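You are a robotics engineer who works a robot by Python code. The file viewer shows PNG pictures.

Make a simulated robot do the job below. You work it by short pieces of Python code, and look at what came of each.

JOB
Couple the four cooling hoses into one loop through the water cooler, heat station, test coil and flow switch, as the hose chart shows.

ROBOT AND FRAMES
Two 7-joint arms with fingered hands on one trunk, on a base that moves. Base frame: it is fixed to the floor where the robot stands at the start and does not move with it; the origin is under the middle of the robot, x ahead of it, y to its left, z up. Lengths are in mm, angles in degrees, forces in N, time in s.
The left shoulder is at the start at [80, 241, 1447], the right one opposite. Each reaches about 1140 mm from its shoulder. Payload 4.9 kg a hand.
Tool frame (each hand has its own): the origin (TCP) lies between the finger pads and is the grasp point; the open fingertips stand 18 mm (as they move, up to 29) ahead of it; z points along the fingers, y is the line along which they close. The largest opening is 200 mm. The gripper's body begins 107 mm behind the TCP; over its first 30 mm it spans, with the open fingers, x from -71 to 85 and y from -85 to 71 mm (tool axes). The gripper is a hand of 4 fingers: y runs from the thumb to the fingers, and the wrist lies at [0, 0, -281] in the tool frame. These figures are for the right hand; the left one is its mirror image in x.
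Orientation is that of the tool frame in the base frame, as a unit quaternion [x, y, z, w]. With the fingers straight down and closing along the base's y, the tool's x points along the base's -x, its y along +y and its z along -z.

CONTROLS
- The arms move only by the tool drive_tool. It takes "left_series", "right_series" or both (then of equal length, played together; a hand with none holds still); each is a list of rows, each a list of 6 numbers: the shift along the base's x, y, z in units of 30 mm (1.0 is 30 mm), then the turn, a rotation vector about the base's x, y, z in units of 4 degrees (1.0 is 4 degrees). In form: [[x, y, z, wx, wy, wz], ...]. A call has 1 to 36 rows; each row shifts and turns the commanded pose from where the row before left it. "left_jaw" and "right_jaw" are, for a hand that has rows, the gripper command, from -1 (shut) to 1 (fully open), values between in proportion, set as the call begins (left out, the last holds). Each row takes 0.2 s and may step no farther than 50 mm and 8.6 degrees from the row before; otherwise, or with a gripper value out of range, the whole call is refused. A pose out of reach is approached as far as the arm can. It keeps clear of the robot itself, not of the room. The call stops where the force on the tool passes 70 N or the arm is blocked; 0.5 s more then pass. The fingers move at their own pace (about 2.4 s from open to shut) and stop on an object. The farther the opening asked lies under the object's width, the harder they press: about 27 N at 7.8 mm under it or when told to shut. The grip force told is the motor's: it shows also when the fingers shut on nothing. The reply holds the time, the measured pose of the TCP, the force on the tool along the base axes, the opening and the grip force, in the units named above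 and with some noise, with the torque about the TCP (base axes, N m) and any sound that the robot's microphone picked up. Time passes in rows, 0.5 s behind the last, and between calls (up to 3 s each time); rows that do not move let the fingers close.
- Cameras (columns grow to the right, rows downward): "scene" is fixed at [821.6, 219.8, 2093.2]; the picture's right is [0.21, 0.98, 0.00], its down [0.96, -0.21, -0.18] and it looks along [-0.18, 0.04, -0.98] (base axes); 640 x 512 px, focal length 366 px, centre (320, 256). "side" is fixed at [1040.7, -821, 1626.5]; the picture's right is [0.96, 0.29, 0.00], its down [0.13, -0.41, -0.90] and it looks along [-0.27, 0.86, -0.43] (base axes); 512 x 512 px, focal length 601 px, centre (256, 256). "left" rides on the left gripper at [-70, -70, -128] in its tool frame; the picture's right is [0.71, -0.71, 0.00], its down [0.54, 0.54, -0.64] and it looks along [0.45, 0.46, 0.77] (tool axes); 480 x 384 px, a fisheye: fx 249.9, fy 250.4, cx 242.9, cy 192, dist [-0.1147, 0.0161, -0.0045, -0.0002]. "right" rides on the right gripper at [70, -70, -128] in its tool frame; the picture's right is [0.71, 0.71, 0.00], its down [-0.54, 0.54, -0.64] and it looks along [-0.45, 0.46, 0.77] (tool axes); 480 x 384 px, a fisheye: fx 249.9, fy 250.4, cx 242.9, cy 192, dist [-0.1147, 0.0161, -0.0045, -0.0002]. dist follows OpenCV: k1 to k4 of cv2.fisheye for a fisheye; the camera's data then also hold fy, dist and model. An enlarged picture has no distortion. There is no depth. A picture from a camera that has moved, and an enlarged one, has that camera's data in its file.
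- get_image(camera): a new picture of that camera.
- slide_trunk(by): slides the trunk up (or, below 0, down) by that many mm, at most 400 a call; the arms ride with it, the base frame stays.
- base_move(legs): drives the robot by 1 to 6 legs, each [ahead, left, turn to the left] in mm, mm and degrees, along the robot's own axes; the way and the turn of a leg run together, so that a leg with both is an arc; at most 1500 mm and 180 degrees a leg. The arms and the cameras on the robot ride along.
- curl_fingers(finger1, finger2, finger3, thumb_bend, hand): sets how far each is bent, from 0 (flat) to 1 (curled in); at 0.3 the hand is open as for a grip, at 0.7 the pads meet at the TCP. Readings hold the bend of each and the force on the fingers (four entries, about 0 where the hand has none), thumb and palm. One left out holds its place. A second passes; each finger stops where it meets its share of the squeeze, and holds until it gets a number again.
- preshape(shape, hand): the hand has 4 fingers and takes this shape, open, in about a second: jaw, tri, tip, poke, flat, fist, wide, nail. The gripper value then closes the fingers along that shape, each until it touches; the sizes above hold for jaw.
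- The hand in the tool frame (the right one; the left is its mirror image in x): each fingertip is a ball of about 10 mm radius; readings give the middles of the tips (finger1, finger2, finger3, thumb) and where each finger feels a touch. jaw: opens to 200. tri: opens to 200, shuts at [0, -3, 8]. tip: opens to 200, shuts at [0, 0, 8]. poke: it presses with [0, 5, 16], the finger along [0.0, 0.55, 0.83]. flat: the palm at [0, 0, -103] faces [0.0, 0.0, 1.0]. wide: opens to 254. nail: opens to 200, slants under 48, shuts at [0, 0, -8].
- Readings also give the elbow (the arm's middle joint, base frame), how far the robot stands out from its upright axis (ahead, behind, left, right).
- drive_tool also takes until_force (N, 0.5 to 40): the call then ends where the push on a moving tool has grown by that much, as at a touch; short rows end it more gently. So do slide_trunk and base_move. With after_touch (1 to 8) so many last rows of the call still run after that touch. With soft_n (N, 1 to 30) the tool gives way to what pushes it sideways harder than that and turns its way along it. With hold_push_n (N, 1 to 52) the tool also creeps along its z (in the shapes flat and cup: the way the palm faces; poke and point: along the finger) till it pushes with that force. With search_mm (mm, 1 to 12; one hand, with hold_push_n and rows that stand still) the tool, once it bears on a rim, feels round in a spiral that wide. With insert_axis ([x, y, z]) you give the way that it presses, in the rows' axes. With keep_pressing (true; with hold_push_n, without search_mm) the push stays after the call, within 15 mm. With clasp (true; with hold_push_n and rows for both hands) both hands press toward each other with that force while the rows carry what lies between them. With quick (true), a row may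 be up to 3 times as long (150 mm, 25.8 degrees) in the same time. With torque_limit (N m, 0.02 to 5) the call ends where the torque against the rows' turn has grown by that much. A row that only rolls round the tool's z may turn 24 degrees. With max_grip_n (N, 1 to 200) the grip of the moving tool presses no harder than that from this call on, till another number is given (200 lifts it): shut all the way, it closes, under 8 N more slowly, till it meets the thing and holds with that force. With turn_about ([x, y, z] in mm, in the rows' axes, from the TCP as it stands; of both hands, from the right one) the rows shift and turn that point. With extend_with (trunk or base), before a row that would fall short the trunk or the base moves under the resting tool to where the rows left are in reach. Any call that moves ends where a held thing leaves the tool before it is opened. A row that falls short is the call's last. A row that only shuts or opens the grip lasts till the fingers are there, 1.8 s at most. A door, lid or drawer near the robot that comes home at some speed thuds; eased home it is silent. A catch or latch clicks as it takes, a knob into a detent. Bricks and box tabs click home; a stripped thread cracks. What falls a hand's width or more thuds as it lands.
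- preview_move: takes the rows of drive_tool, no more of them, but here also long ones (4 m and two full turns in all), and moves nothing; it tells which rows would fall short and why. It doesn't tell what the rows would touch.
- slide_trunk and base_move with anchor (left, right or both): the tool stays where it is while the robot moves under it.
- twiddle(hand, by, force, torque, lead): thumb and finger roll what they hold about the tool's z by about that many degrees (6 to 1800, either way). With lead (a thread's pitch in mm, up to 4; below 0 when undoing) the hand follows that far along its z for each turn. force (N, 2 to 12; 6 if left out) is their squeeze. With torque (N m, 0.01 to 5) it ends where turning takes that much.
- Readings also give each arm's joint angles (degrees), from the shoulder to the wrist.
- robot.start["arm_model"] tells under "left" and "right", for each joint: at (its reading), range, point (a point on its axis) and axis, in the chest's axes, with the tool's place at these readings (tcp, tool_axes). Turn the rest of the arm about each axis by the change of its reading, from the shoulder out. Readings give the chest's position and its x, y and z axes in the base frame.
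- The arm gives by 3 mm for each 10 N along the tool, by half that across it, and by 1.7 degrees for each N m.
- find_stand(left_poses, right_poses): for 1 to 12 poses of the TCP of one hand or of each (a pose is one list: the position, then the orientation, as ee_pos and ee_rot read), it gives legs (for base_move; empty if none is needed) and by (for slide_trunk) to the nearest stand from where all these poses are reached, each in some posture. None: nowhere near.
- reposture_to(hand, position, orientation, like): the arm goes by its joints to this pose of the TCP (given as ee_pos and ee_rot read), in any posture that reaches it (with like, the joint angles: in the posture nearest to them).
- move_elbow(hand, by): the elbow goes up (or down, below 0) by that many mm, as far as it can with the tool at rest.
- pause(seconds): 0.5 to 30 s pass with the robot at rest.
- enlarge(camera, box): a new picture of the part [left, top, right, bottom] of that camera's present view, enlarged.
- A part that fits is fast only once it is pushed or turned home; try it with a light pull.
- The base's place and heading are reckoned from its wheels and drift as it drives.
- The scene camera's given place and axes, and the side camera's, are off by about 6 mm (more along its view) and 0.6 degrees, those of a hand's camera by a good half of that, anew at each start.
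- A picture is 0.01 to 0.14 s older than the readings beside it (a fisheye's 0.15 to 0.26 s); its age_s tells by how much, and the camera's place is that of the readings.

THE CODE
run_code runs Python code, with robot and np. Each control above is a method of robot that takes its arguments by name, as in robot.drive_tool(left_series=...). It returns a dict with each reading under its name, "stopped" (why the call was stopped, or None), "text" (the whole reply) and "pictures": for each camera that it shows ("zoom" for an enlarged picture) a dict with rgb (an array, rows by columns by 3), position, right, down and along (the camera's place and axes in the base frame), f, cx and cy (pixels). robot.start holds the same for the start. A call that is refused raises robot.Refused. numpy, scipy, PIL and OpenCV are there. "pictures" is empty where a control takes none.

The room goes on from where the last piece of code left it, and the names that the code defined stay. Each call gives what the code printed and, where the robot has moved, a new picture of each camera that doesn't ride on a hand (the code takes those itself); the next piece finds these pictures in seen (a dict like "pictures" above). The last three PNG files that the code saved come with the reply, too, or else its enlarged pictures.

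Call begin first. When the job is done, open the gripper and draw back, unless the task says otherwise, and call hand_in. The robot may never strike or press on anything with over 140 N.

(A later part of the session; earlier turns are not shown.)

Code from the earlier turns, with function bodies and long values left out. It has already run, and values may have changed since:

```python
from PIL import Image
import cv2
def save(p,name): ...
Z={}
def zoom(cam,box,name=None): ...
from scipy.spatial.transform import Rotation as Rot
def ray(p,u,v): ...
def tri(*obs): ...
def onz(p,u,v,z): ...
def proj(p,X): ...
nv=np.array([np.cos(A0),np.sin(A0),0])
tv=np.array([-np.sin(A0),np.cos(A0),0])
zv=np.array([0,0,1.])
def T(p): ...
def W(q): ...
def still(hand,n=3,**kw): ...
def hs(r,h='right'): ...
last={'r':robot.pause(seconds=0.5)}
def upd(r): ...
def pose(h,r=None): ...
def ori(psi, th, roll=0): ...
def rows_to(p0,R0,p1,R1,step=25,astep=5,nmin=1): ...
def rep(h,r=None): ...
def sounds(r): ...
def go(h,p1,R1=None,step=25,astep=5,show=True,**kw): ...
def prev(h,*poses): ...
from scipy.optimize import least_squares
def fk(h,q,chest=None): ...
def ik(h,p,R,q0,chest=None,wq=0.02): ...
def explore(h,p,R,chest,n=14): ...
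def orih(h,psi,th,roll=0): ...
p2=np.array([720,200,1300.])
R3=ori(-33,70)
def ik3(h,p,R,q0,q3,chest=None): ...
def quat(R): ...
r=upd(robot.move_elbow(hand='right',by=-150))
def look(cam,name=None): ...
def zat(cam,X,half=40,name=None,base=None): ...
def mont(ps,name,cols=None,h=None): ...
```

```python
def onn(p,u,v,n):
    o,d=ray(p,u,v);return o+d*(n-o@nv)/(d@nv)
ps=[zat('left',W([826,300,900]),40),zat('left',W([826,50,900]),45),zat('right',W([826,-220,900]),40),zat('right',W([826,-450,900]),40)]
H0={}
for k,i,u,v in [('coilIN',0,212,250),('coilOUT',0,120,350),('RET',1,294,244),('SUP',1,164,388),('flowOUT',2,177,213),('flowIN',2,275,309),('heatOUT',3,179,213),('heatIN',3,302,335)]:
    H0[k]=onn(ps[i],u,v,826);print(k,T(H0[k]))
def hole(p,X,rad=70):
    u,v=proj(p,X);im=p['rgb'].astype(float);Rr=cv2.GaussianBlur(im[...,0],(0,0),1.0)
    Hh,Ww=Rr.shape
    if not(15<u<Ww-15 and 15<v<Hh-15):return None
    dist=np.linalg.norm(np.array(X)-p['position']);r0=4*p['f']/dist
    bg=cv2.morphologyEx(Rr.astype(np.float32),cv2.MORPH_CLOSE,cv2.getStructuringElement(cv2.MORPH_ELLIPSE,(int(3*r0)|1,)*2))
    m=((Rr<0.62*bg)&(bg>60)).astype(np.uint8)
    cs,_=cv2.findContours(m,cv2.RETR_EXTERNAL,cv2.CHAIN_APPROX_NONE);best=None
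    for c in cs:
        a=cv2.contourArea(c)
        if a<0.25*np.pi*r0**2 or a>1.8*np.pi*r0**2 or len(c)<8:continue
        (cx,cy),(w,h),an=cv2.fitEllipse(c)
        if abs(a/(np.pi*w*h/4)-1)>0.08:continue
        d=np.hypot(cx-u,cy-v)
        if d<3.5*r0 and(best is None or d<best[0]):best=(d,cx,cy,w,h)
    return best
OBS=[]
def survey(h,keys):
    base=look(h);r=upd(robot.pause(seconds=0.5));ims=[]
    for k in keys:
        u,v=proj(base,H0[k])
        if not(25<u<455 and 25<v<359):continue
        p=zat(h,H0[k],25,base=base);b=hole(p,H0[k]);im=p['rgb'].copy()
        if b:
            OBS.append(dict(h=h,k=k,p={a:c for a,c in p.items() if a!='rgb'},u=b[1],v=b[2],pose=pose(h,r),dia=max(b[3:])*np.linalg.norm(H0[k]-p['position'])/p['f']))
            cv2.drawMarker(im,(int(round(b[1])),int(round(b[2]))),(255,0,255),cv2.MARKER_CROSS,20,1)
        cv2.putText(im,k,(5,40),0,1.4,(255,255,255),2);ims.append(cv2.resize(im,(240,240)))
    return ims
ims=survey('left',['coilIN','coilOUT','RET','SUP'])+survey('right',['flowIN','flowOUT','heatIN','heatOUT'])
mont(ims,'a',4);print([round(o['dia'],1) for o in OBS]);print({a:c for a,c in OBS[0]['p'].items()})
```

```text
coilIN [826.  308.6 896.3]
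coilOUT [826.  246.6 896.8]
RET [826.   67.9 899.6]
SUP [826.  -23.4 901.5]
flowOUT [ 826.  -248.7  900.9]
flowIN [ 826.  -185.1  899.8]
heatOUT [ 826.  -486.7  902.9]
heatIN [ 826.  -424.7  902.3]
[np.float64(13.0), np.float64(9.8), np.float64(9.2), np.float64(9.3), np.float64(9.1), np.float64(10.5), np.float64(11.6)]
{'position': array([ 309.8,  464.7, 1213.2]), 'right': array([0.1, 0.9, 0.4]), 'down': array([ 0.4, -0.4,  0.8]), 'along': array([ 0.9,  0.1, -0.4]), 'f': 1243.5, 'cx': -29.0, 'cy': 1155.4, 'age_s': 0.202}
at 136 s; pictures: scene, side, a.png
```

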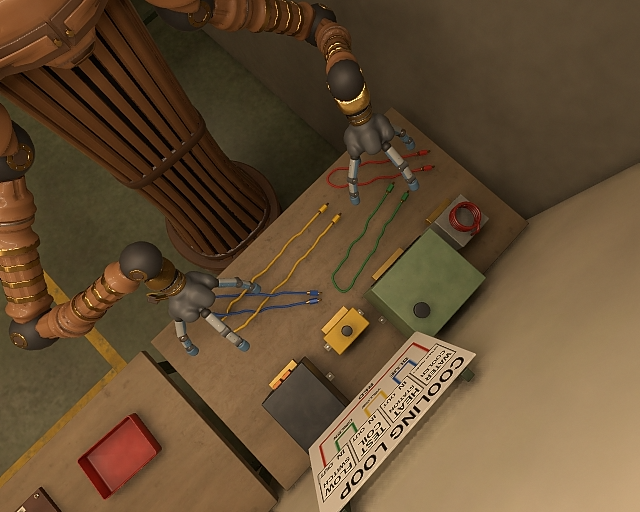

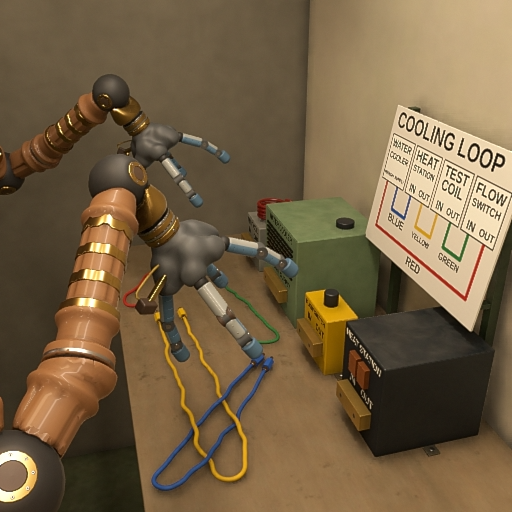

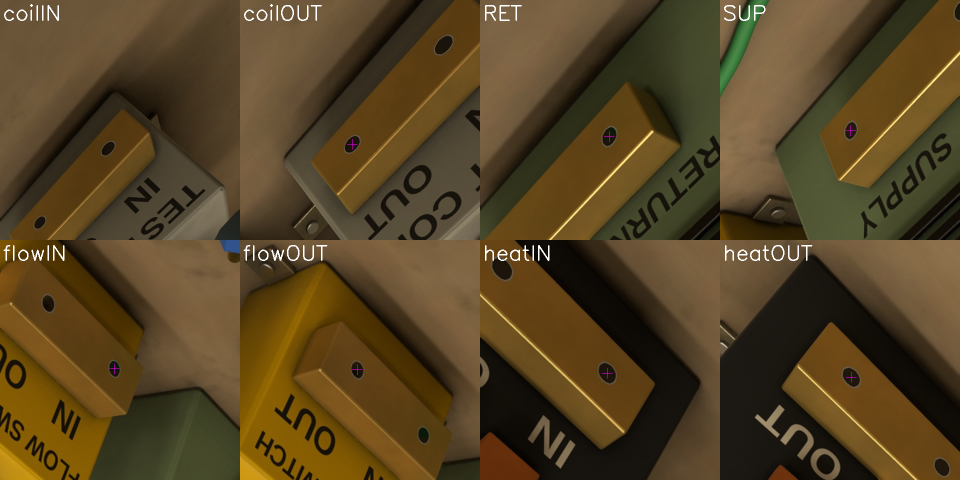

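```python
def projN(p,X):
    q=X-np.array(p['position']);c=np.stack([q@p['right'],q@p['down'],q@p['along']],-1)
    if p.get('dist') is not None:
        n=np.hypot(c[...,0],c[...,1])+1e-12;th=np.arctan2(n,c[...,2]);k=p['dist']
        td=th*(1+k[0]*th**2+k[1]*th**4+k[2]*th**6+k[3]*th**8);x,y=c[...,0]/n*td,c[...,1]/n*td
    else: x,y=c[...,0]/c[...,2],c[...,1]/c[...,2]
    return p['cx']+p['f']*x,p['cy']+p.get('fy',p['f'])*y
def rect(p,X,ex,ey,half,s):
    g=(np.arange(int(2*half*s)+1)-half*s)/s;G=np.array(X)+g[None,:,None]*ex+g[:,None,None]*ey
    u,v=projN(p,G)
    return cv2.remap(p['rgb'],u.astype(np.float32),v.astype(np.float32),cv2.INTER_LINEAR)
def hole(p,X):
    s=6;half=20;im=rect(p,X,-tv,-zv,half,s);Rr=cv2.GaussianBlur(im[...,0].astype(np.float32),(0,0),1.2)
    bg=cv2.morphologyEx(Rr,cv2.MORPH_CLOSE,cv2.getStructuringElement(cv2.MORPH_ELLIPSE,(75,75)))
    m=((Rr<0.65*bg)&(bg>50)).astype(np.uint8)
    cs,_=cv2.findContours(m,cv2.RETR_EXTERNAL,cv2.CHAIN_APPROX_NONE);best=None
    for c in cs:
        if len(c)<20:continue
        a=cv2.contourArea(c);(cx,cy),(w,h),an=cv2.fitEllipse(c)
        if not(6.5*s<w<11*s and 6.5*s<h<11*s and max(w,h)/min(w,h)<1.15) or abs(a/(np.pi*w*h/4)-1)>0.04:continue
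        best=(cx,cy,(w+h)/2/s)
    if best is None:return None,im
    cv2.circle(im,(int(round(best[0])),int(round(best[1]))),3,(255,0,255),-1)
    Y=np.array(X)-tv*(best[0]/s-half)-zv*(best[1]/s-half)
    return (*proj(p,Y),best[2],Y),im
OBS=[]
def survey(h,keys):
    r=upd(robot.pause(seconds=0.7));base=look(h);ims=[]
    for k in keys:
        u,v=proj(base,H0[k])
        if not(25<u<455 and 25<v<359) or np.hypot(u-243,v-192)>200:continue
        p=zat(h,H0[k],25,base=base);b,im=hole(p,H0[k])
        if b: OBS.append(dict(h=h,k=k,p={a:c for a,c in p.items() if a!='rgb'},u=b[0],v=b[1],dia=b[2],Y=b[3],pose=pose(h,r)))
        cv2.putText(im,k,(5,20),0,0.7,(255,255,255),2);ims.append(cv2.resize(im,(160,160)))
    return ims
LK=['coilIN','coilOUT','RET','SUP','flowIN','flowOUT'];RK=['SUP','flowIN','flowOUT','heatIN','heatOUT']
ims=survey('left',LK)+survey('right',RK)
for pp,ps_,th in [([620,-400,1040],0,35),([640,-330,1040],-25,30),([630,-330,1040],35,30),([640,-450,1040],10,20)]:
    go('right',W(pp),ori(ps_,th));ims+=survey('right',RK)
go('right',W([600,-520,1130]),ori(0,35))
for pp,ps_,th in [([630,200,1040],0,35),([630,130,1040],35,30),([620,0,1040],-20,30),([620,-80,1050],20,25)]:
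    go('left',W(pp),orih('left',ps_,th));ims+=survey('left',LK)
mont(ims,'a',9)
for o in OBS:print(o['h'],o['k'],T(o['Y']),round(o['dia'],2))
```

```text
>> ["right joints allow a turn about the tool's z of: [250.0, -220.0]", 'stops so far: 1']
right t 139.0 TCP(ntz) [ 621.  -397.5 1038. ] F [0.5 1.1 0.7] elb [ 277.8 -749.9 1136.7] q [  67.   48. -105.  138.   18.  -96.  -30.] stop None
  >> ["right joints allow a turn about the tool's z of: [170.0, -230.0]", 'stops so far: 1']
right t 142.0 TCP(ntz) [ 639.6 -330.1 1041.9] F [ 0.4 -0.1  0.3] elb [ 410.2 -656.3 1163.6] q [  39.   51.  -92.  127.   24. -115.    2.] stop None
  >> ["right joints allow a turn about the tool's z of: [270.0, -200.0]", 'stops so far: 1']
right t 145.6 TCP(ntz) [ 630.5 -329.  1038.9] F [-0.4 -0.4 -0.3] elb [ 367.7 -798.6 1276.4] q [  58.   69. -105.  132.   44.  -71.  -47.] stop None
  >> ["right joints allow a turn about the tool's z of: [240.0, -190.0]", 'stops so far: 1']
right t 148.3 TCP(ntz) [ 639.  -449.2 1043.3] F [-0.6  0.6  0.3] elb [ 337.  -827.6 1293.1] q [  64.   71. -101.  130.   52.  -83.  -34.] stop None
  >> ["right joints allow a turn about the tool's z of: [250.0, -150.0]", 'stops so far: 1']
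right t 150.6 TCP(ntz) [ 599.5 -520.4 1129.3] F [ 0.4 -0.1 -0.7] elb [ 227.5 -877.1 1299.2] q [  80.   72. -100.  146.   40.  -84.  -26.] stop None
  >> ["left joints allow a turn about the tool's z of: [200.0, -280.0]", 'stops so far: 1']
left t 152.8 TCP(ntz) [ 630.1  197.  1040.6] F [-0.1  0.1 -0.6] elb [ 102.5  318.5 1115.8] q [104.  43. -97. 133.  35. -83. -69.] stop None
  >> ["left joints allow a turn about the tool's z of: [230.0, -230.0]", 'stops so far: 1']
left t 155.6 TCP(ntz) [ 627.5  131.3 1040.7] F [ 0.8 -0.9  0.2] elb [ 211.5  239.4 1065.7] q [  81.   32.  -90.  134.    9. -112.  -34.] stop None
  >> ["left joints allow a turn about the tool's z of: [200.0, -270.0]", 'stops so far: 1']
left t 158.8 TCP(ntz) [ 622.5   -1.5 1038.5] F [-0.8 -0.5 -0.4] elb [ 205.6  297.4 1106.3] q [ 83.  41. -98. 137.  35. -92. -67.] stop None
  >> ["left joints allow a turn about the tool's z of: [220.0, -180.0]", 'stops so far: 1']
left t 162.5 TCP(ntz) [ 619.6  -78.7 1050. ] F [ 0.1  0.1 -0.5] elb [ 373.4  244.9 1151.7] q [  50.   49.  -92.  133.   28. -115.   -6.] stop None
left coilIN [826.  307.7 901.7] 8.9
left coilOUT [826.  246.6 902.3] 8.92
left RET [826.   69.5 904.1] 8.91
left SUP [826.  -21.3 904.8] 8.83
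left flowIN [ 826.  -196.5  906.4] 8.62
left flowOUT [ 826.  -256.2  906.8] 8.61
right flowIN [ 826.  -184.5  900. ] 9.18
right flowOUT [ 826.  -247.3  900.9] 9.12
right heatIN [ 826.  -424.1  902.6] 9.1
right heatOUT [ 826.  -486.2  903.3] 9.1
right flowIN [ 826.  -185.4  903.2] 9.19
right flowOUT [ 826.  -248.1  903.7] 9.26
right heatIN [ 826.  -424.4  905. ] 9.09
right heatOUT [ 826.  -486.2  905.5] 9.13
right flowIN [ 826.  -187.9  904.6] 9.17
right flowOUT [ 826.  -250.4  905. ] 9.25
right heatIN [ 826.  -426.3  906. ] 9.08
right heatOUT [ 826.  -487.8  906.4] 9.07
right flowIN [ 826.  -188.6  903.9] 9.13
right flowOUT [ 826.  -251.3  904.6] 9.16
right heatIN [ 826.  -427.1  906.4] 8.99
right flowIN [ 826.  -183.4  904.3] 9.11
right flowOUT [ 826.  -246.5  904.9] 9.15
right heatIN [ 826.  -423.2  906. ] 9.11
right heatOUT [ 826.  -485.1  906.4] 9.12
left coilIN [826.  307.  906.1] 8.94
left coilOUT [826.  246.2 906.6] 9.02
left RET [826.   69.7 907.8] 8.82
left SUP [826.  -20.6 908.4] 8.83
left flowOUT [ 826.  -254.5  910.3] 8.56
left coilIN [826.  311.4 906. ] 8.97
left coilOUT [826.  250.  906.4] 9.01
left RET [826.   72.  907.6] 8.93
left SUP [826.  -19.1 908.1] 8.97
left flowOUT [ 826.  -255.5  909.3] 8.65
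left RET [826.   70.9 906. ] 8.91
left SUP [826.  -19.9 906.8] 8.89
left flowIN [ 826.  -195.2  908.1] 8.73
left flowOUT [ 826.  -254.8  908.7] 8.69
left RET [826.   73.1 904.5] 8.96
left SUP [826.  -18.3 905.2] 8.95
left flowIN [ 826.  -195.3  906.4] 8.87
left flowOUT [ 826.  -255.5  906.9] 8.86
at 163 s; pictures: scene, side, a.png
```

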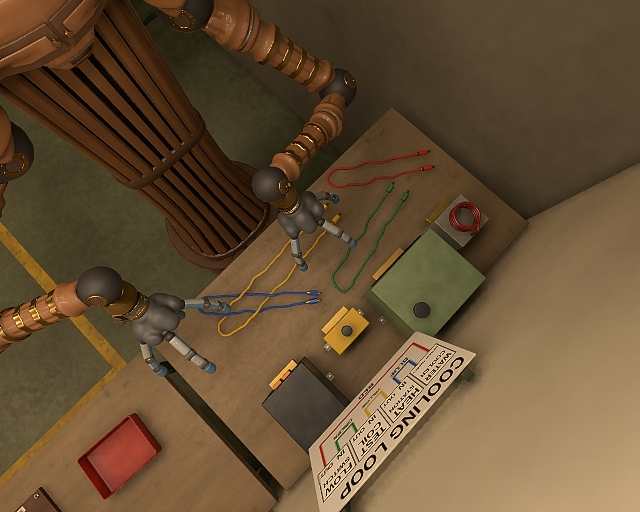

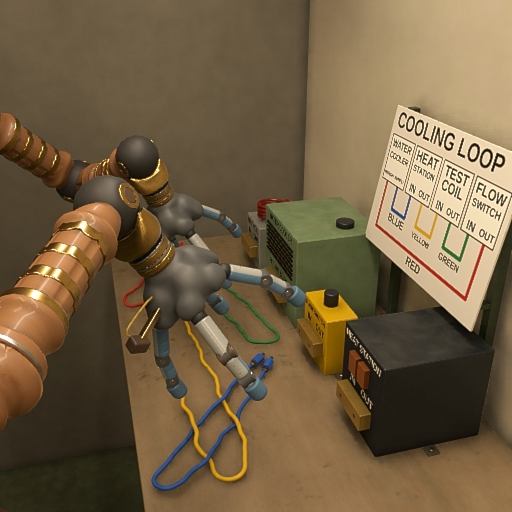

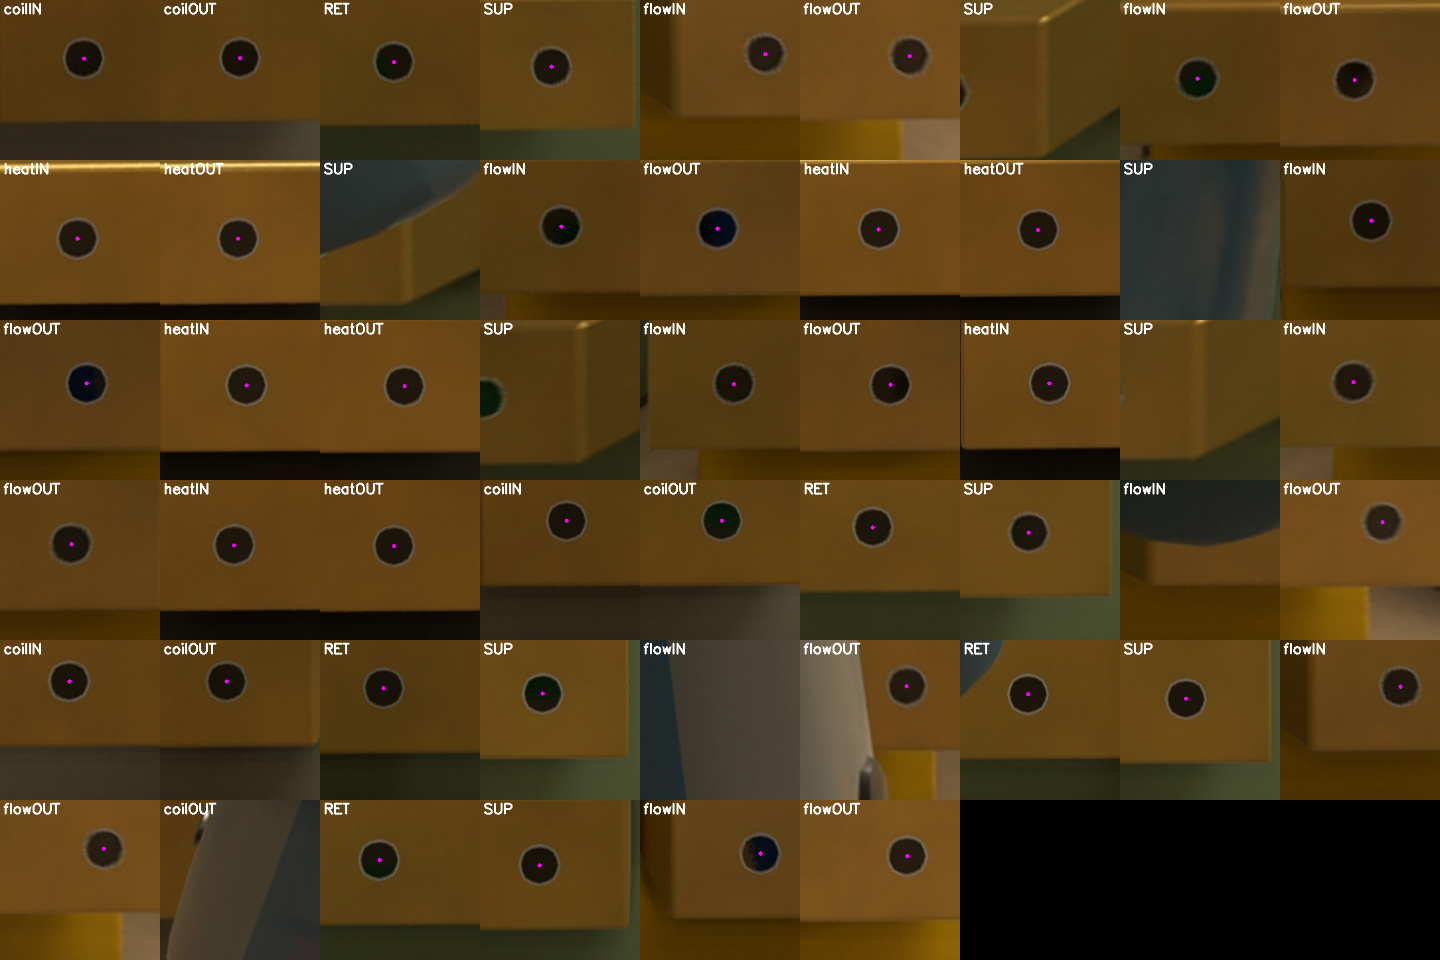

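```python
CAL={'left':np.zeros(6),'right':np.zeros(6)}
CAMR={}
for h,sx in(('left',-1),('right',1)):
    o=[o for o in OBS if o['h']==h][0];P=o['p'];CAMR[h]=o['pose'][1].T@np.stack([P['right'],P['down'],P['along']],1)
def fix(p,h,c=None):
    c=CAL[h] if c is None else c
    M=np.stack([p['right'],p['down'],p['along']],1);q=dict(p)
    M2=M@Rot.from_rotvec(np.radians(c[3:])).as_matrix()
    q['position']=np.array(p['position'])+M@c[:3];q['right'],q['down'],q['along']=M2.T
    return q
KS=list(H0)
def res(x,obs):
    C={'left':x[:6],'right':x[6:12]};X=dict(zip(KS,x[12:].reshape(-1,3)));out=[]
    for o in obs:
        p=fix(o['p'],o['h'],C[o['h']]);oo,d=ray(p,o['u'],o['v']);e=X[o['k']]-oo;out+=list((e-d*(e@d))/0.5)
    return np.r_[out,x[:3]/3,x[3:6]/0.35,x[6:9]/3,x[9:12]/0.35]
s=least_squares(res,np.r_[np.zeros(12),np.concatenate([H0[k] for k in KS])],args=(OBS,))
np.set_printoptions(precision=2)
print(s.x[:6],s.x[6:12]);cov=np.linalg.inv(s.jac.T@s.jac);print(np.sqrt(np.diag(cov)))
HS=dict(zip(KS,s.x[12:].reshape(-1,3)))
for k in KS:print(k,T(HS[k]))
print(np.linalg.norm(s.fun[:-12].reshape(-1,3),axis=1)*0.5)
CAL={'left':s.x[:6],'right':s.x[6:12]}
```

```text
[-1.57 -2.7   1.04 -0.27 -0.17  0.32] [ 0.11 -2.64  6.06  0.02 -0.38  0.22]
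[0.96 1.36 0.81 0.11 0.11 0.06 1.14 1.48 0.83 0.16 0.16 0.12 1.03 1.13 1.74 1.07 0.96 1.73 0.79 0.58 1.58 0.82 0.57 1.6  0.8  0.63 1.6  0.81 0.61 1.6  0.99
 0.9  1.82 0.92 0.88 1.79]
coilIN [816.99 303.53 910.48]
coilOUT [817.6  244.5  910.11]
RET [822.24  69.68 906.72]
SUP [822.28 -20.42 906.79]
flowOUT [ 822.3  -255.53  906.95]
flowIN [ 822.03 -195.31  906.86]
heatOUT [ 821.93 -486.57  907.27]
heatIN [ 821.9  -426.29  907.28]
[0.41 0.37 0.78 0.88 0.81 1.11 0.19 0.2  0.25 0.26 0.45 0.54 0.51 0.57 0.27 0.02 0.41 0.24 0.13 0.14 0.61 0.67 0.5  0.45 0.45 0.4  0.34 0.67 0.66 1.06 0.28
 0.23 1.01 0.64 0.19 0.2  0.28 0.9  0.91 0.78 0.69 0.79 0.66]
at 163 s; pictures: none, as the robot has not moved
```

```python
def curl(h,n=1,**kw):
    for i in range(n): r=upd(robot.curl_fingers(hand=h,**kw))
    return r
def tuck(h):
    curl(h,4,finger1=1.0)
    curl(h,3,finger3=0.88)
    r=curl(h,2,finger2=0.6,thumb_bend=0.6);r=upd(robot.pause(seconds=1));hs(r,h)
tuck('right');tuck('left')
go('left',W([620,120,1080]),orih('left',0,30))
go('right',W([720,-330,980]),ori(0,30))
r=curl('right',2,finger2=0.66,thumb_bend=0.66);hs(r)
p,R=pose('right')
zat('side',p+[0,0,40],50,'a');look('right','b');zat('scene',p,50,'c')
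```

```text
fingers [1.0, 0.6, 0.86, 0.61] [[-25.0, -0.1, -58.1], [0.2, 35.3, 8.7], [16.5, 0.1, -24.9], [0.3, -30.2, 3.6]] [0.0, 0.1, 0.0, 0.1, 0.0, 0.0] w 58.7 F 0.0
fingers [1.0, 0.6, 0.86, 0.61] [[25.0, 0.4, -57.9], [-0.7, 34.8, 7.9], [-16.0, 0.0, -24.7], [-0.3, -30.2, 5.1]] [0.1, 0.1, 0.0, 0.0, 0.0, 0.0] w 59.1 F 0.1
  >> ["left joints allow a turn about the tool's z of: [180.0, -260.0]", 'stops so far: 1']
left t 189.9 TCP(ntz) [ 618.08  120.39 1079.6 ] F [ 0.29 -1.02 -0.1 ] elb [ 194.23  422.83 1271.1 ] q [  87.   68. -101.  139.   43.  -81.  -37.] stop None
  >> ["right joints allow a turn about the tool's z of: [240.0, -210.0]", 'stops so far: 1']
right t 193.3 TCP(ntz) [ 720.91 -329.38  979.  ] F [ 0.34 -0.58 -0.2 ] elb [ 417.27 -713.58 1215.9 ] q [  45.   60. -101.  116.   30.  -85.  -18.] stop None
fingers [1.0, 0.66, 0.86, 0.66] [[-25.0, -0.1, -58.1], [-0.1, 19.9, 8.0], [16.5, 0.1, -24.9], [0.0, -16.0, 3.3]] [0.0, 0.0, 0.0, 0.1, 0.0, 0.0] w 54.2 F 0.1
at 195 s; pictures: scene, side, a.png, b.png, c.png
```

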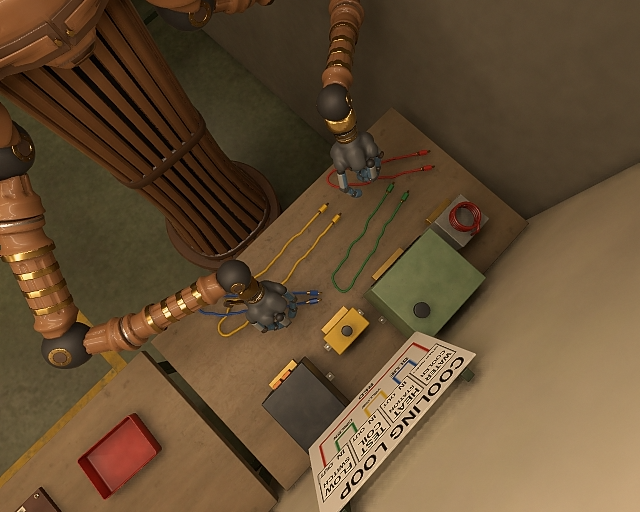

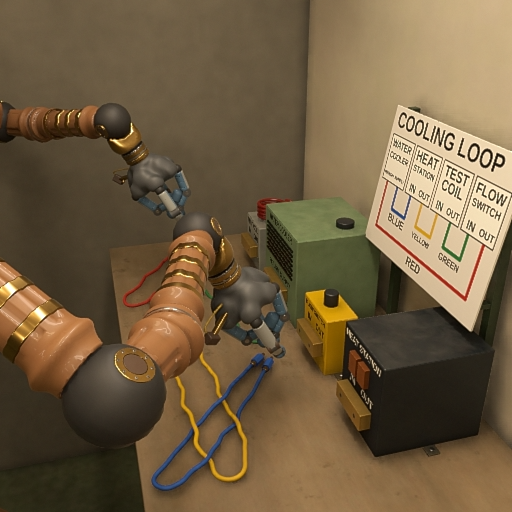

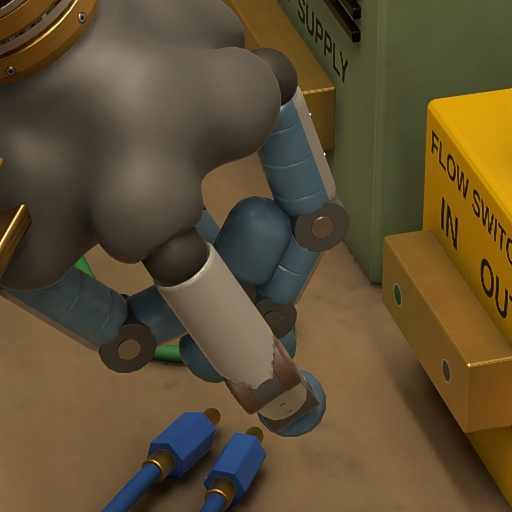

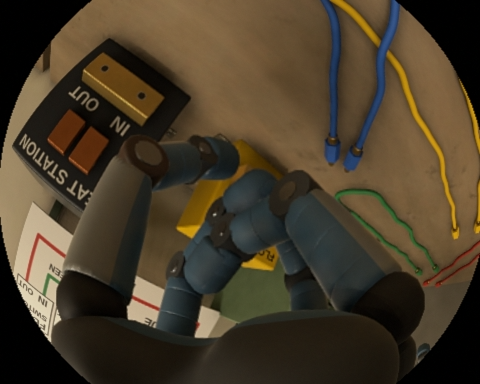

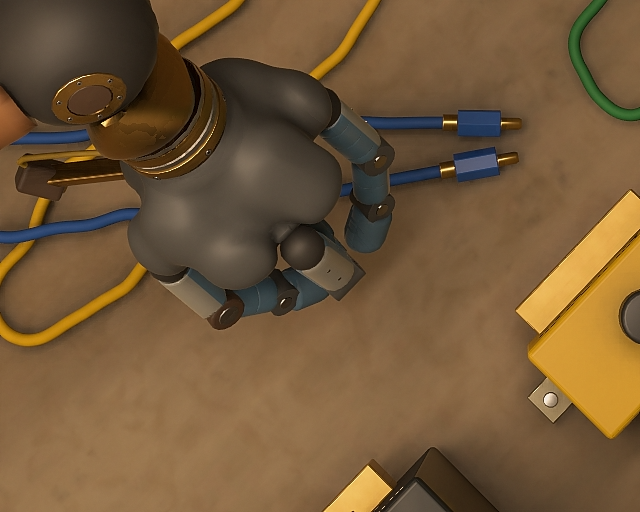

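```python
curl('right',1,finger3=0.92);curl('left',1,finger3=0.92)
for b in [0.70,0.68,0.66,0.64,0.62,0.60]:
    curl('right',1,finger2=b,thumb_bend=b);r=upd(robot.pause(seconds=0.7));print(b,end=' ');hs(r)
def zc(h,X,half=30,name=None): return fix(zat(h,X,half,name),h)
def grid(im,half,s,step=10):
    im=im.copy()
    for g in np.arange(-(half//step)*step,half+0.1,step):
        c=int(round((g+half)*s));col=(255,255,0) if g==0 else (200,200,200)
        for k in range(0,im.shape[0],6): im[k,min(c,im.shape[1]-1)]=col;im[min(c,im.shape[0]-1),k]=col
    return im
Xb=W([730,-215,850])
p1=zc('right',Xb,35)
a=grid(rect(p1,Xb,-tv,-nv,45,6),45,6)
go('right',W([680,-260,960]),ori(45,20));upd(robot.pause(seconds=0.5))
p2=zc('right',Xb,35);look('right','b')
b=grid(rect(p2,Xb,-tv,-nv,45,6),45,6)
mont([a,b,p1,p2],'a',2)
```

```text
0.7 fingers [1.0, 0.69, 0.87, 0.7] [[-26.5, 0.1, -59.9], [-0.1, 11.6, 9.1], [17.0, 0.0, -27.9], [0.3, -6.8, 4.7]] [0.0, 0.1, 0.0, 0.0, 0.1, 0.0] w 55.3 F 0.2
0.68 fingers [1.0, 0.68, 0.87, 0.71] [[-26.5, 0.1, -59.9], [0.3, 15.3, 7.8], [17.0, 0.0, -27.9], [0.7, -10.3, 4.5]] [0.0, 0.1, 0.0, 0.0, 0.0, 0.0] w 55.1 F 0.1
0.66 fingers [1.0, 0.66, 0.87, 0.68] [[-26.5, 0.1, -59.9], [-0.8, 20.0, 7.8], [17.0, 0.0, -27.9], [-0.9, -15.9, 5.8]] [0.0, 0.1, 0.0, 0.0, 0.0, 0.1] w 56.0 F 0.1
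0.64 fingers [1.0, 0.64, 0.87, 0.65] [[-26.5, 0.1, -59.9], [0.1, 25.0, 8.8], [17.0, 0.0, -27.9], [0.0, -19.3, 5.3]] [0.0, 0.1, 0.0, 0.1, 0.1, 0.0] w 57.3 F 0.1
0.62 fingers [1.0, 0.62, 0.87, 0.63] [[-26.5, 0.1, -59.9], [0.3, 30.2, 8.9], [17.0, 0.0, -27.9], [0.2, -24.5, 4.7]] [0.1, 0.0, 0.0, 0.1, 0.1, 0.0] w 58.7 F 0.0
0.6 fingers [1.0, 0.6, 0.87, 0.61] [[-26.5, 0.1, -59.9], [0.4, 33.4, 8.8], [17.0, 0.0, -27.9], [0.3, -30.2, 4.3]] [0.1, 0.0, 0.0, 0.0, 0.0, 0.1] w 60.8 F 0.1
  >> ["right joints allow a turn about the tool's z of: [280.0, -160.0]", 'stops so far: 1']
right t 209.7 TCP(ntz) [ 679.4  -260.92  958.9 ] F [ 0.1   0.53 -0.6 ] elb [ 454.98 -710.41 1279.  ] q [  41.   69. -104.  112.   55.  -68.  -59.] stop None
at 210 s; pictures: scene, side, b.png, a.png
```

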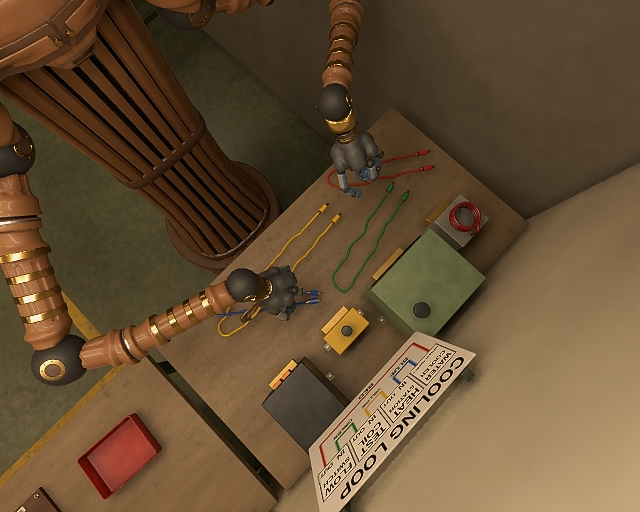

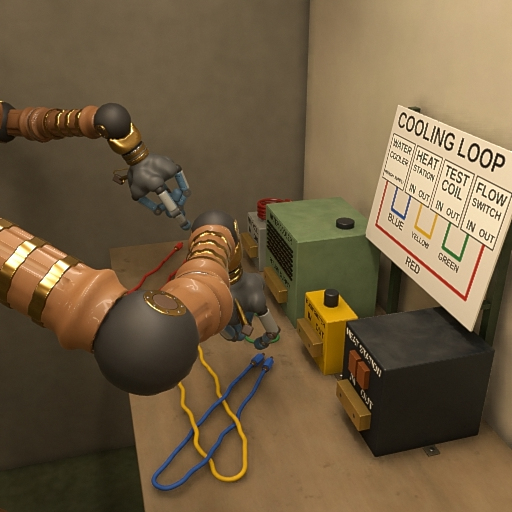

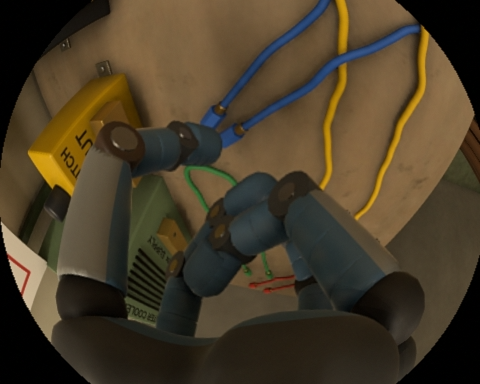

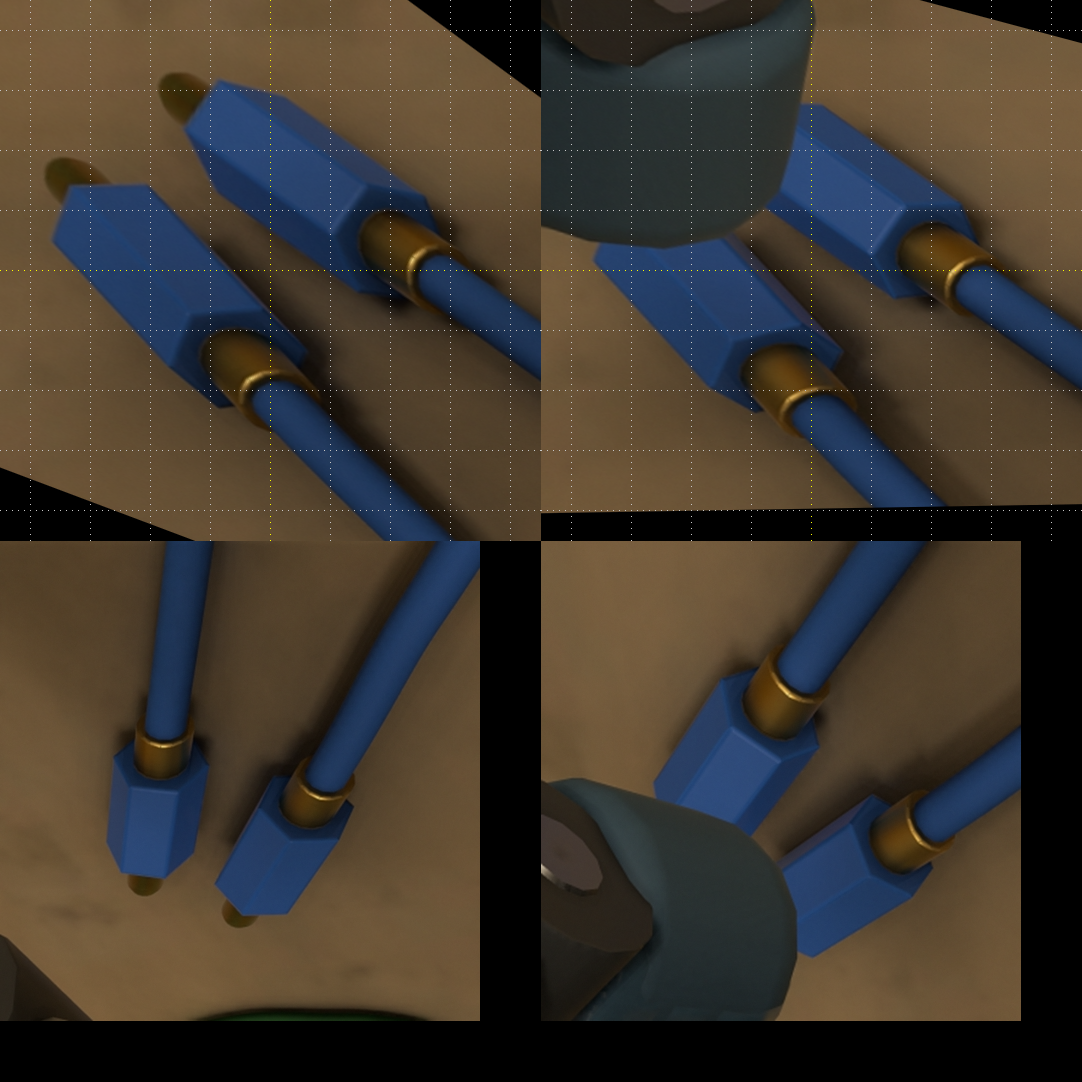

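```python
for nm,a,b in [('B2 rear top L',(133,249),(207,191)),('B2 rear top R',(177,250),(240,217)),('B2 rear sideL',(114,216),(182,139)),('B2 rear sideR',(208,225),(277,203)),('B1 a',(273,234),(332,255)),('B1 b',(352,265),(391,326)),('B1 ring',(326,238),(385,283)),('B2 ring',(165,186),(259,136))]:
    X,e=tri((p1,*a),(p2,*b));print(nm,T(X),e)
def rz(p,X,half=70,s=3.5): return grid(rect(p,X,-tv,-nv,half,s),half,s,20)
pa=fix(look('right'),'right')
Xc=W([700,-250,844]);p3=zc('right',Xc,70)
mont([rz(p1,Xc),rz(p3,Xc),rz(Z['c'],Xc)],'a')
```

```text
B2 rear top L [ 728.2  -247.76  872.24] [0.51 0.51]
B2 rear top R [ 727.17 -236.22  863.01] [0.33 0.33]
B2 rear sideL [ 737.99 -244.69  856.16] [0.47 0.47]
B2 rear sideR [ 723.74 -232.98  854.49] [0.16 0.16]
B1 a [ 716.03 -221.56  851.07] [0.61 0.61]
B1 b [ 705.33 -209.58  853.7 ] [0.36 0.36]
B1 ring [ 705.92 -219.39  854.29] [0.34 0.34]
B2 ring [ 725.21 -246.45  855.26] [0.66 0.66]
at 210 s; pictures: a.png
```

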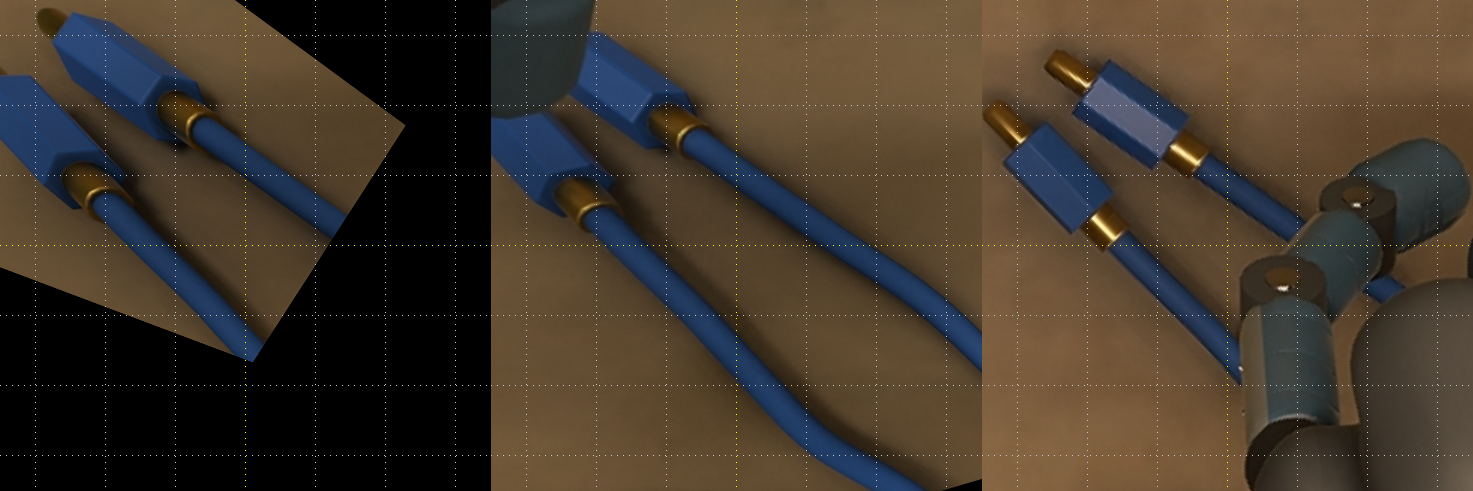

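```python
PP=np.array([0,2.4,6.7]);GX=Rot.from_rotvec([np.radians(5.3),0,0]).as_matrix()
def gp(h,c,psi,th=30,roll=0):
    R=orih(h,psi,th,roll)@GX.T
    return np.array(c,float)-R@PP,R
def tips(h,r=None):
    r=r or last['r'];p,R=pose(h,r);return np.array([p+R@np.array(x) for x in r[h+'_fingertips']])
def pinch(h,r=None):
    t=tips(h,r);return (t[1]+t[3])/2
def gg(h,c,psi,th=30,roll=0,**kw): return go(h,*gp(h,c,psi,th,roll),**kw)
curl('right',1,finger2=0.62,thumb_bend=0.62)
gg('right',W([745,-335,930]),30)
gg('right',W([745,-335,875]),30)
print([T(x) for x in tips('right')])
r=gg('right',W([745,-335,843]),30,step=2,until_force=2.5)
print([T(x) for x in tips('right')],r['right_finger forces'])
r=upd(robot.pause(seconds=1));print(r['text'])
zat('side',pinch('right'),40,'a')
gg('right',W([745,-335,900]),30)
```

```text
>> ["right joints allow a turn about the tool's z of: [280.0, -190.0]", 'stops so far: 1']
right t 212.7 TCP(ntz) [ 744.27 -338.94  934.8 ] F [0.41 0.45 0.5 ] elb [ 385.78 -763.36 1238.2 ] q [  53.   64. -105.  107.   50.  -56.  -60.] stop None
  >> ["right joints allow a turn about the tool's z of: [280.0, -190.0]", 'stops so far: 1']
right t 213.7 TCP(ntz) [ 745.56 -340.26  882.2 ] F [0.68 0.87 0.1 ] elb [ 378.3  -749.92 1211.3 ] q [  53.   60. -108.  102.   46.  -52.  -61.] stop None
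[array([ 742.09, -348.41,  947.1 ]), array([ 732.78, -312.65,  877.64]), array([ 721.97, -356.72,  897.68]), array([ 760.84, -359.49,  875.27])]
  >> ["right joints allow a turn about the tool's z of: [280.0, -190.0]", 'stops so far: 1', "stopped in row 9 (right hand): the force on the tool changed by as much as was asked; the commanded pose now lies on the row's line, as far along as the tool got"]
right t 216.0 TCP(ntz) [ 743.76 -340.28  868.6 ] F [-0.46 -0.89  0.3 ] elb [ 376.4  -744.39 1206.4 ] q [  53.   59. -109.  101.   45.  -51.  -61.] stop stopped in row 9 (right hand): the force on the tool changed by as much as was asked; the commanded pose now lies on the row's line, as far along as the tool got
[array([ 740.14, -348.33,  933.5 ]), array([ 732.67, -313.47,  864.64]), array([ 720.1 , -356.66,  884.06]), array([ 755.65, -357.88,  868.27])] [0.0, 0.0, 0.0, 0.0, 0.0, 0.0]
t: 217.0
left_ee_pos: [451.4, 437.4, 1078.5]
left_ee_rot: [0.925, 0.278, 0.248, -0.072]
left_ft_force: [-0.1, -0.5, -0.2]
left_mean force: [0.24, 0.07, 0.25]
left_ft_torque: [0.03, 0.0, 0.01]
left_gripper_width: 60.2
left_finger_force: 0.1
left_shape: fingers
left_bend: [1.0, 0.6, 0.87, 0.61]
left_finger forces: [0.1, 0.0, 0.0, 0.0, 0.0, 0.1]
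left_fingertips: [[26.0, -0.3, -59.6], [-0.7, 34.8, 7.9], [-17.6, -0.1, -27.9], [-0.3, -30.2, 5.1]]
left_joint angles: [87.2, 68.0, -101.4, 139.0, 43.1, -80.9, -36.6]
left_elbow: [-69.0, 460.3, 1273.2]
right_ee_pos: [809.1, 119.7, 868.7]
right_ee_rot: [-0.513, 0.817, 0.173, 0.199]
right_ft_force: [0.4, 0.2, -0.6]
right_mean force: [0.07, -0.22, -0.03]
right_ft_torque: [-0.01, 0.01, -0.03]
right_gripper_width: 47.3
right_finger_force: 0.1
right_shape: fingers
right_bend: [1.0, 0.62, 0.87, 0.63]
right_finger forces: [0.0, 0.0, 0.0, 0.0, 0.1, 0.0]
right_fingertips: [[-26.5, 0.1, -59.9], [-1.2, 28.2, 7.8], [17.0, 0.0, -27.9], [0.0, -18.4, -6.1]]
right_joint angles: [52.8, 59.1, -108.7, 101.1, 45.1, -50.8, -61.0]
right_elbow: [721.1, -419.3, 1206.4]
trunk travel left (down, up): [-465.0, 375.0]
robot x, y, heading: [157.2, -164.7, 32.2]
stands out: [740.0, 300.0, 741.0, 601.0]
chest position: [162.9, -159.5, 1447.6]
chest axes: [[0.8468, 0.5318, -0.0035], [-0.5318, 0.8469, -0.0008], [0.0026, 0.0025, 1.0]]
stops so far: 1
  >> ["right joints allow a turn about the tool's z of: [280.0, -190.0]", 'stops so far: 1']
right t 217.9 TCP(ntz) [ 743.8  -338.75  905.8 ] F [-0.12  0.55 -1.  ] elb [ 382.62 -757.02 1223.7 ] q [  53.   62. -107.  104.   48.  -53.  -61.] stop None
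at 218 s; pictures: scene, side, a.png
```

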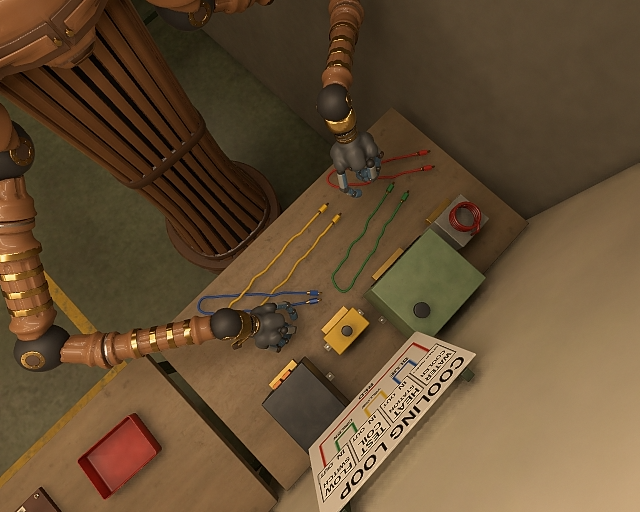

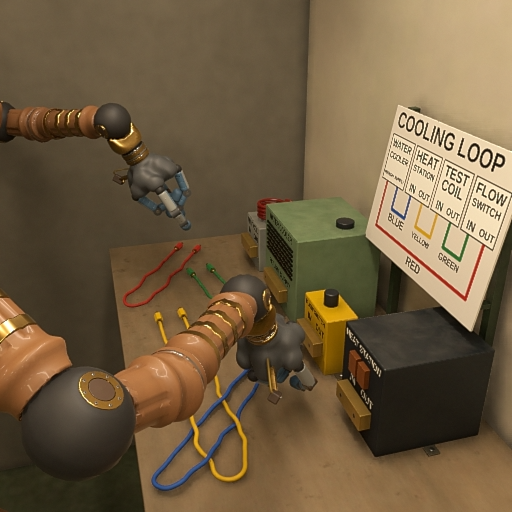

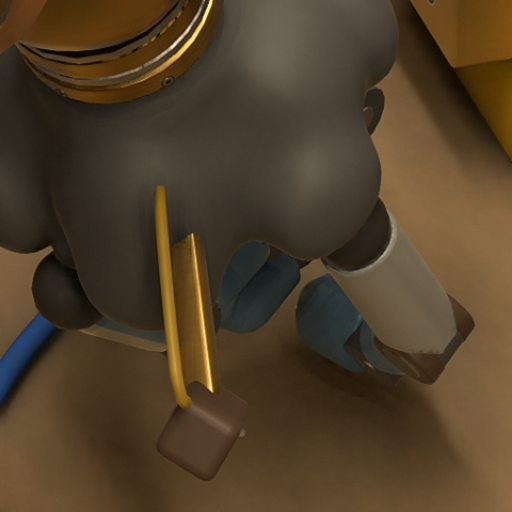

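```python
hs(last['r'])
r=upd(robot.pause(seconds=1));hs(r)
r=curl('right',1,finger2=0.62,thumb_bend=0.62);hs(r)
r=upd(robot.pause(seconds=1));hs(r)
for z in [880,874,870,866,863,860]:
    gg('right',W([745,-335,z]),30,step=4,show=False)
    r=upd(robot.pause(seconds=0.7));t=tips('right')
    print(z,T(pose('right')[0]),T(t[1]),T(t[3]),r['right_fingertips'][1],r['right_fingertips'][3],r['right_mean force'],r['right_finger forces'])
    if r['right_mean force'][2]>2.5:break
look('right','a');zat('side',pinch('right'),40,'b');zat('left',pinch('right'),30,'c')
```

```text
fingers [1.0, 0.62, 0.87, 0.63] [[-26.5, 0.1, -59.9], [-1.2, 28.2, 7.8], [17.0, 0.0, -27.9], [0.5, -19.8, -2.5]] [0.1, 0.0, 0.0, 0.0, 0.0, 0.1] w 49.6 F 0.1
fingers [1.0, 0.62, 0.87, 0.63] [[-26.5, 0.1, -59.9], [-1.2, 28.2, 7.8], [17.0, 0.0, -27.9], [0.5, -19.8, -2.5]] [0.1, 0.0, 0.0, 0.0, 0.0, 0.1] w 50.4 F 0.1
fingers [1.0, 0.62, 0.87, 0.63] [[-26.5, 0.1, -59.9], [-1.2, 28.2, 7.8], [17.0, 0.0, -27.9], [0.0, -19.6, -4.5]] [0.0, 0.0, 0.0, 0.0, 0.0, 0.1] w 48.3 F 0.0
fingers [1.0, 0.62, 0.87, 0.64] [[-26.5, 0.1, -59.9], [-1.2, 28.2, 7.8], [17.0, 0.0, -27.9], [0.6, -20.8, -0.9]] [0.0, 0.0, 0.0, 0.0, 0.1, 0.0] w 52.0 F 0.1
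  >> ["right joints allow a turn about the tool's z of: [280.0, -190.0]", 'stops so far: 1']
880 [ 745.17 -340.12  884.3 ] [ 733.83 -313.42  880.32] [ 756.69 -357.14  882.76] [-1.2, 28.2, 7.8] [-0.4, -20.6, 0.2] [0.01, -0.15, -0.11] [0.0, 0.0, 0.0, 0.0, 0.0, 0.0]
  >> ["right joints allow a turn about the tool's z of: [280.0, -190.0]", 'stops so far: 1']
874 [ 740.46 -338.02  880.1 ] [ 729.32 -311.23  876.1 ] [ 751.09 -355.22  879.59] [-1.2, 28.2, 7.8] [-0.3, -20.2, -1.0] [-0.21, -0.24, -0.01] [0.0, 0.0, 0.1, 0.1, 0.0, 0.0]
  >> ["right joints allow a turn about the tool's z of: [280.0, -190.0]", 'stops so far: 1']
870 [ 745.22 -339.32  875.4 ] [ 734.05 -312.5   871.74] [ 752.56 -355.65  878.28] [-1.2, 28.2, 7.8] [0.0, -17.4, -5.1] [0.24, 0.04, 0.16] [0.0, 0.0, 0.0, 0.1, 0.0, 0.0]
  >> ["right joints allow a turn about the tool's z of: [280.0, -190.0]", 'stops so far: 1']
866 [ 743.86 -339.39  870.8 ] [ 732.54 -312.68  866.82] [ 751.86 -356.94  873.75] [-1.2, 28.2, 7.8] [0.2, -18.8, -5.2] [-0.42, -0.15, 0.03] [0.0, 0.1, 0.0, 0.0, 0.1, 0.0]
  >> ["right joints allow a turn about the tool's z of: [280.0, -190.0]", 'stops so far: 1']
863 [ 741.56 -339.81  868.6 ] [ 730.2  -313.09  864.75] [ 750.9  -357.57  870.11] [-1.2, 28.2, 7.8] [0.0, -19.8, -3.6] [-0.22, -0.03, 0.15] [0.0, 0.0, 0.0, 0.0, 0.0, 0.1]
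  >> ["right joints allow a turn about the tool's z of: [280.0, -180.0]", 'stops so far: 1']
860 [ 745.61 -339.45  868.2 ] [ 733.68 -311.44  862.6 ] [ 753.04 -356.5   872.13] [-0.3, 29.5, 9.4] [-0.2, -18.0, -6.1] [0.68, -0.69, 3.43] [0.0, 4.4, 0.0, 0.1, 0.0, 0.1]
at 232 s; pictures: scene, side, a.png, b.png, c.png
```

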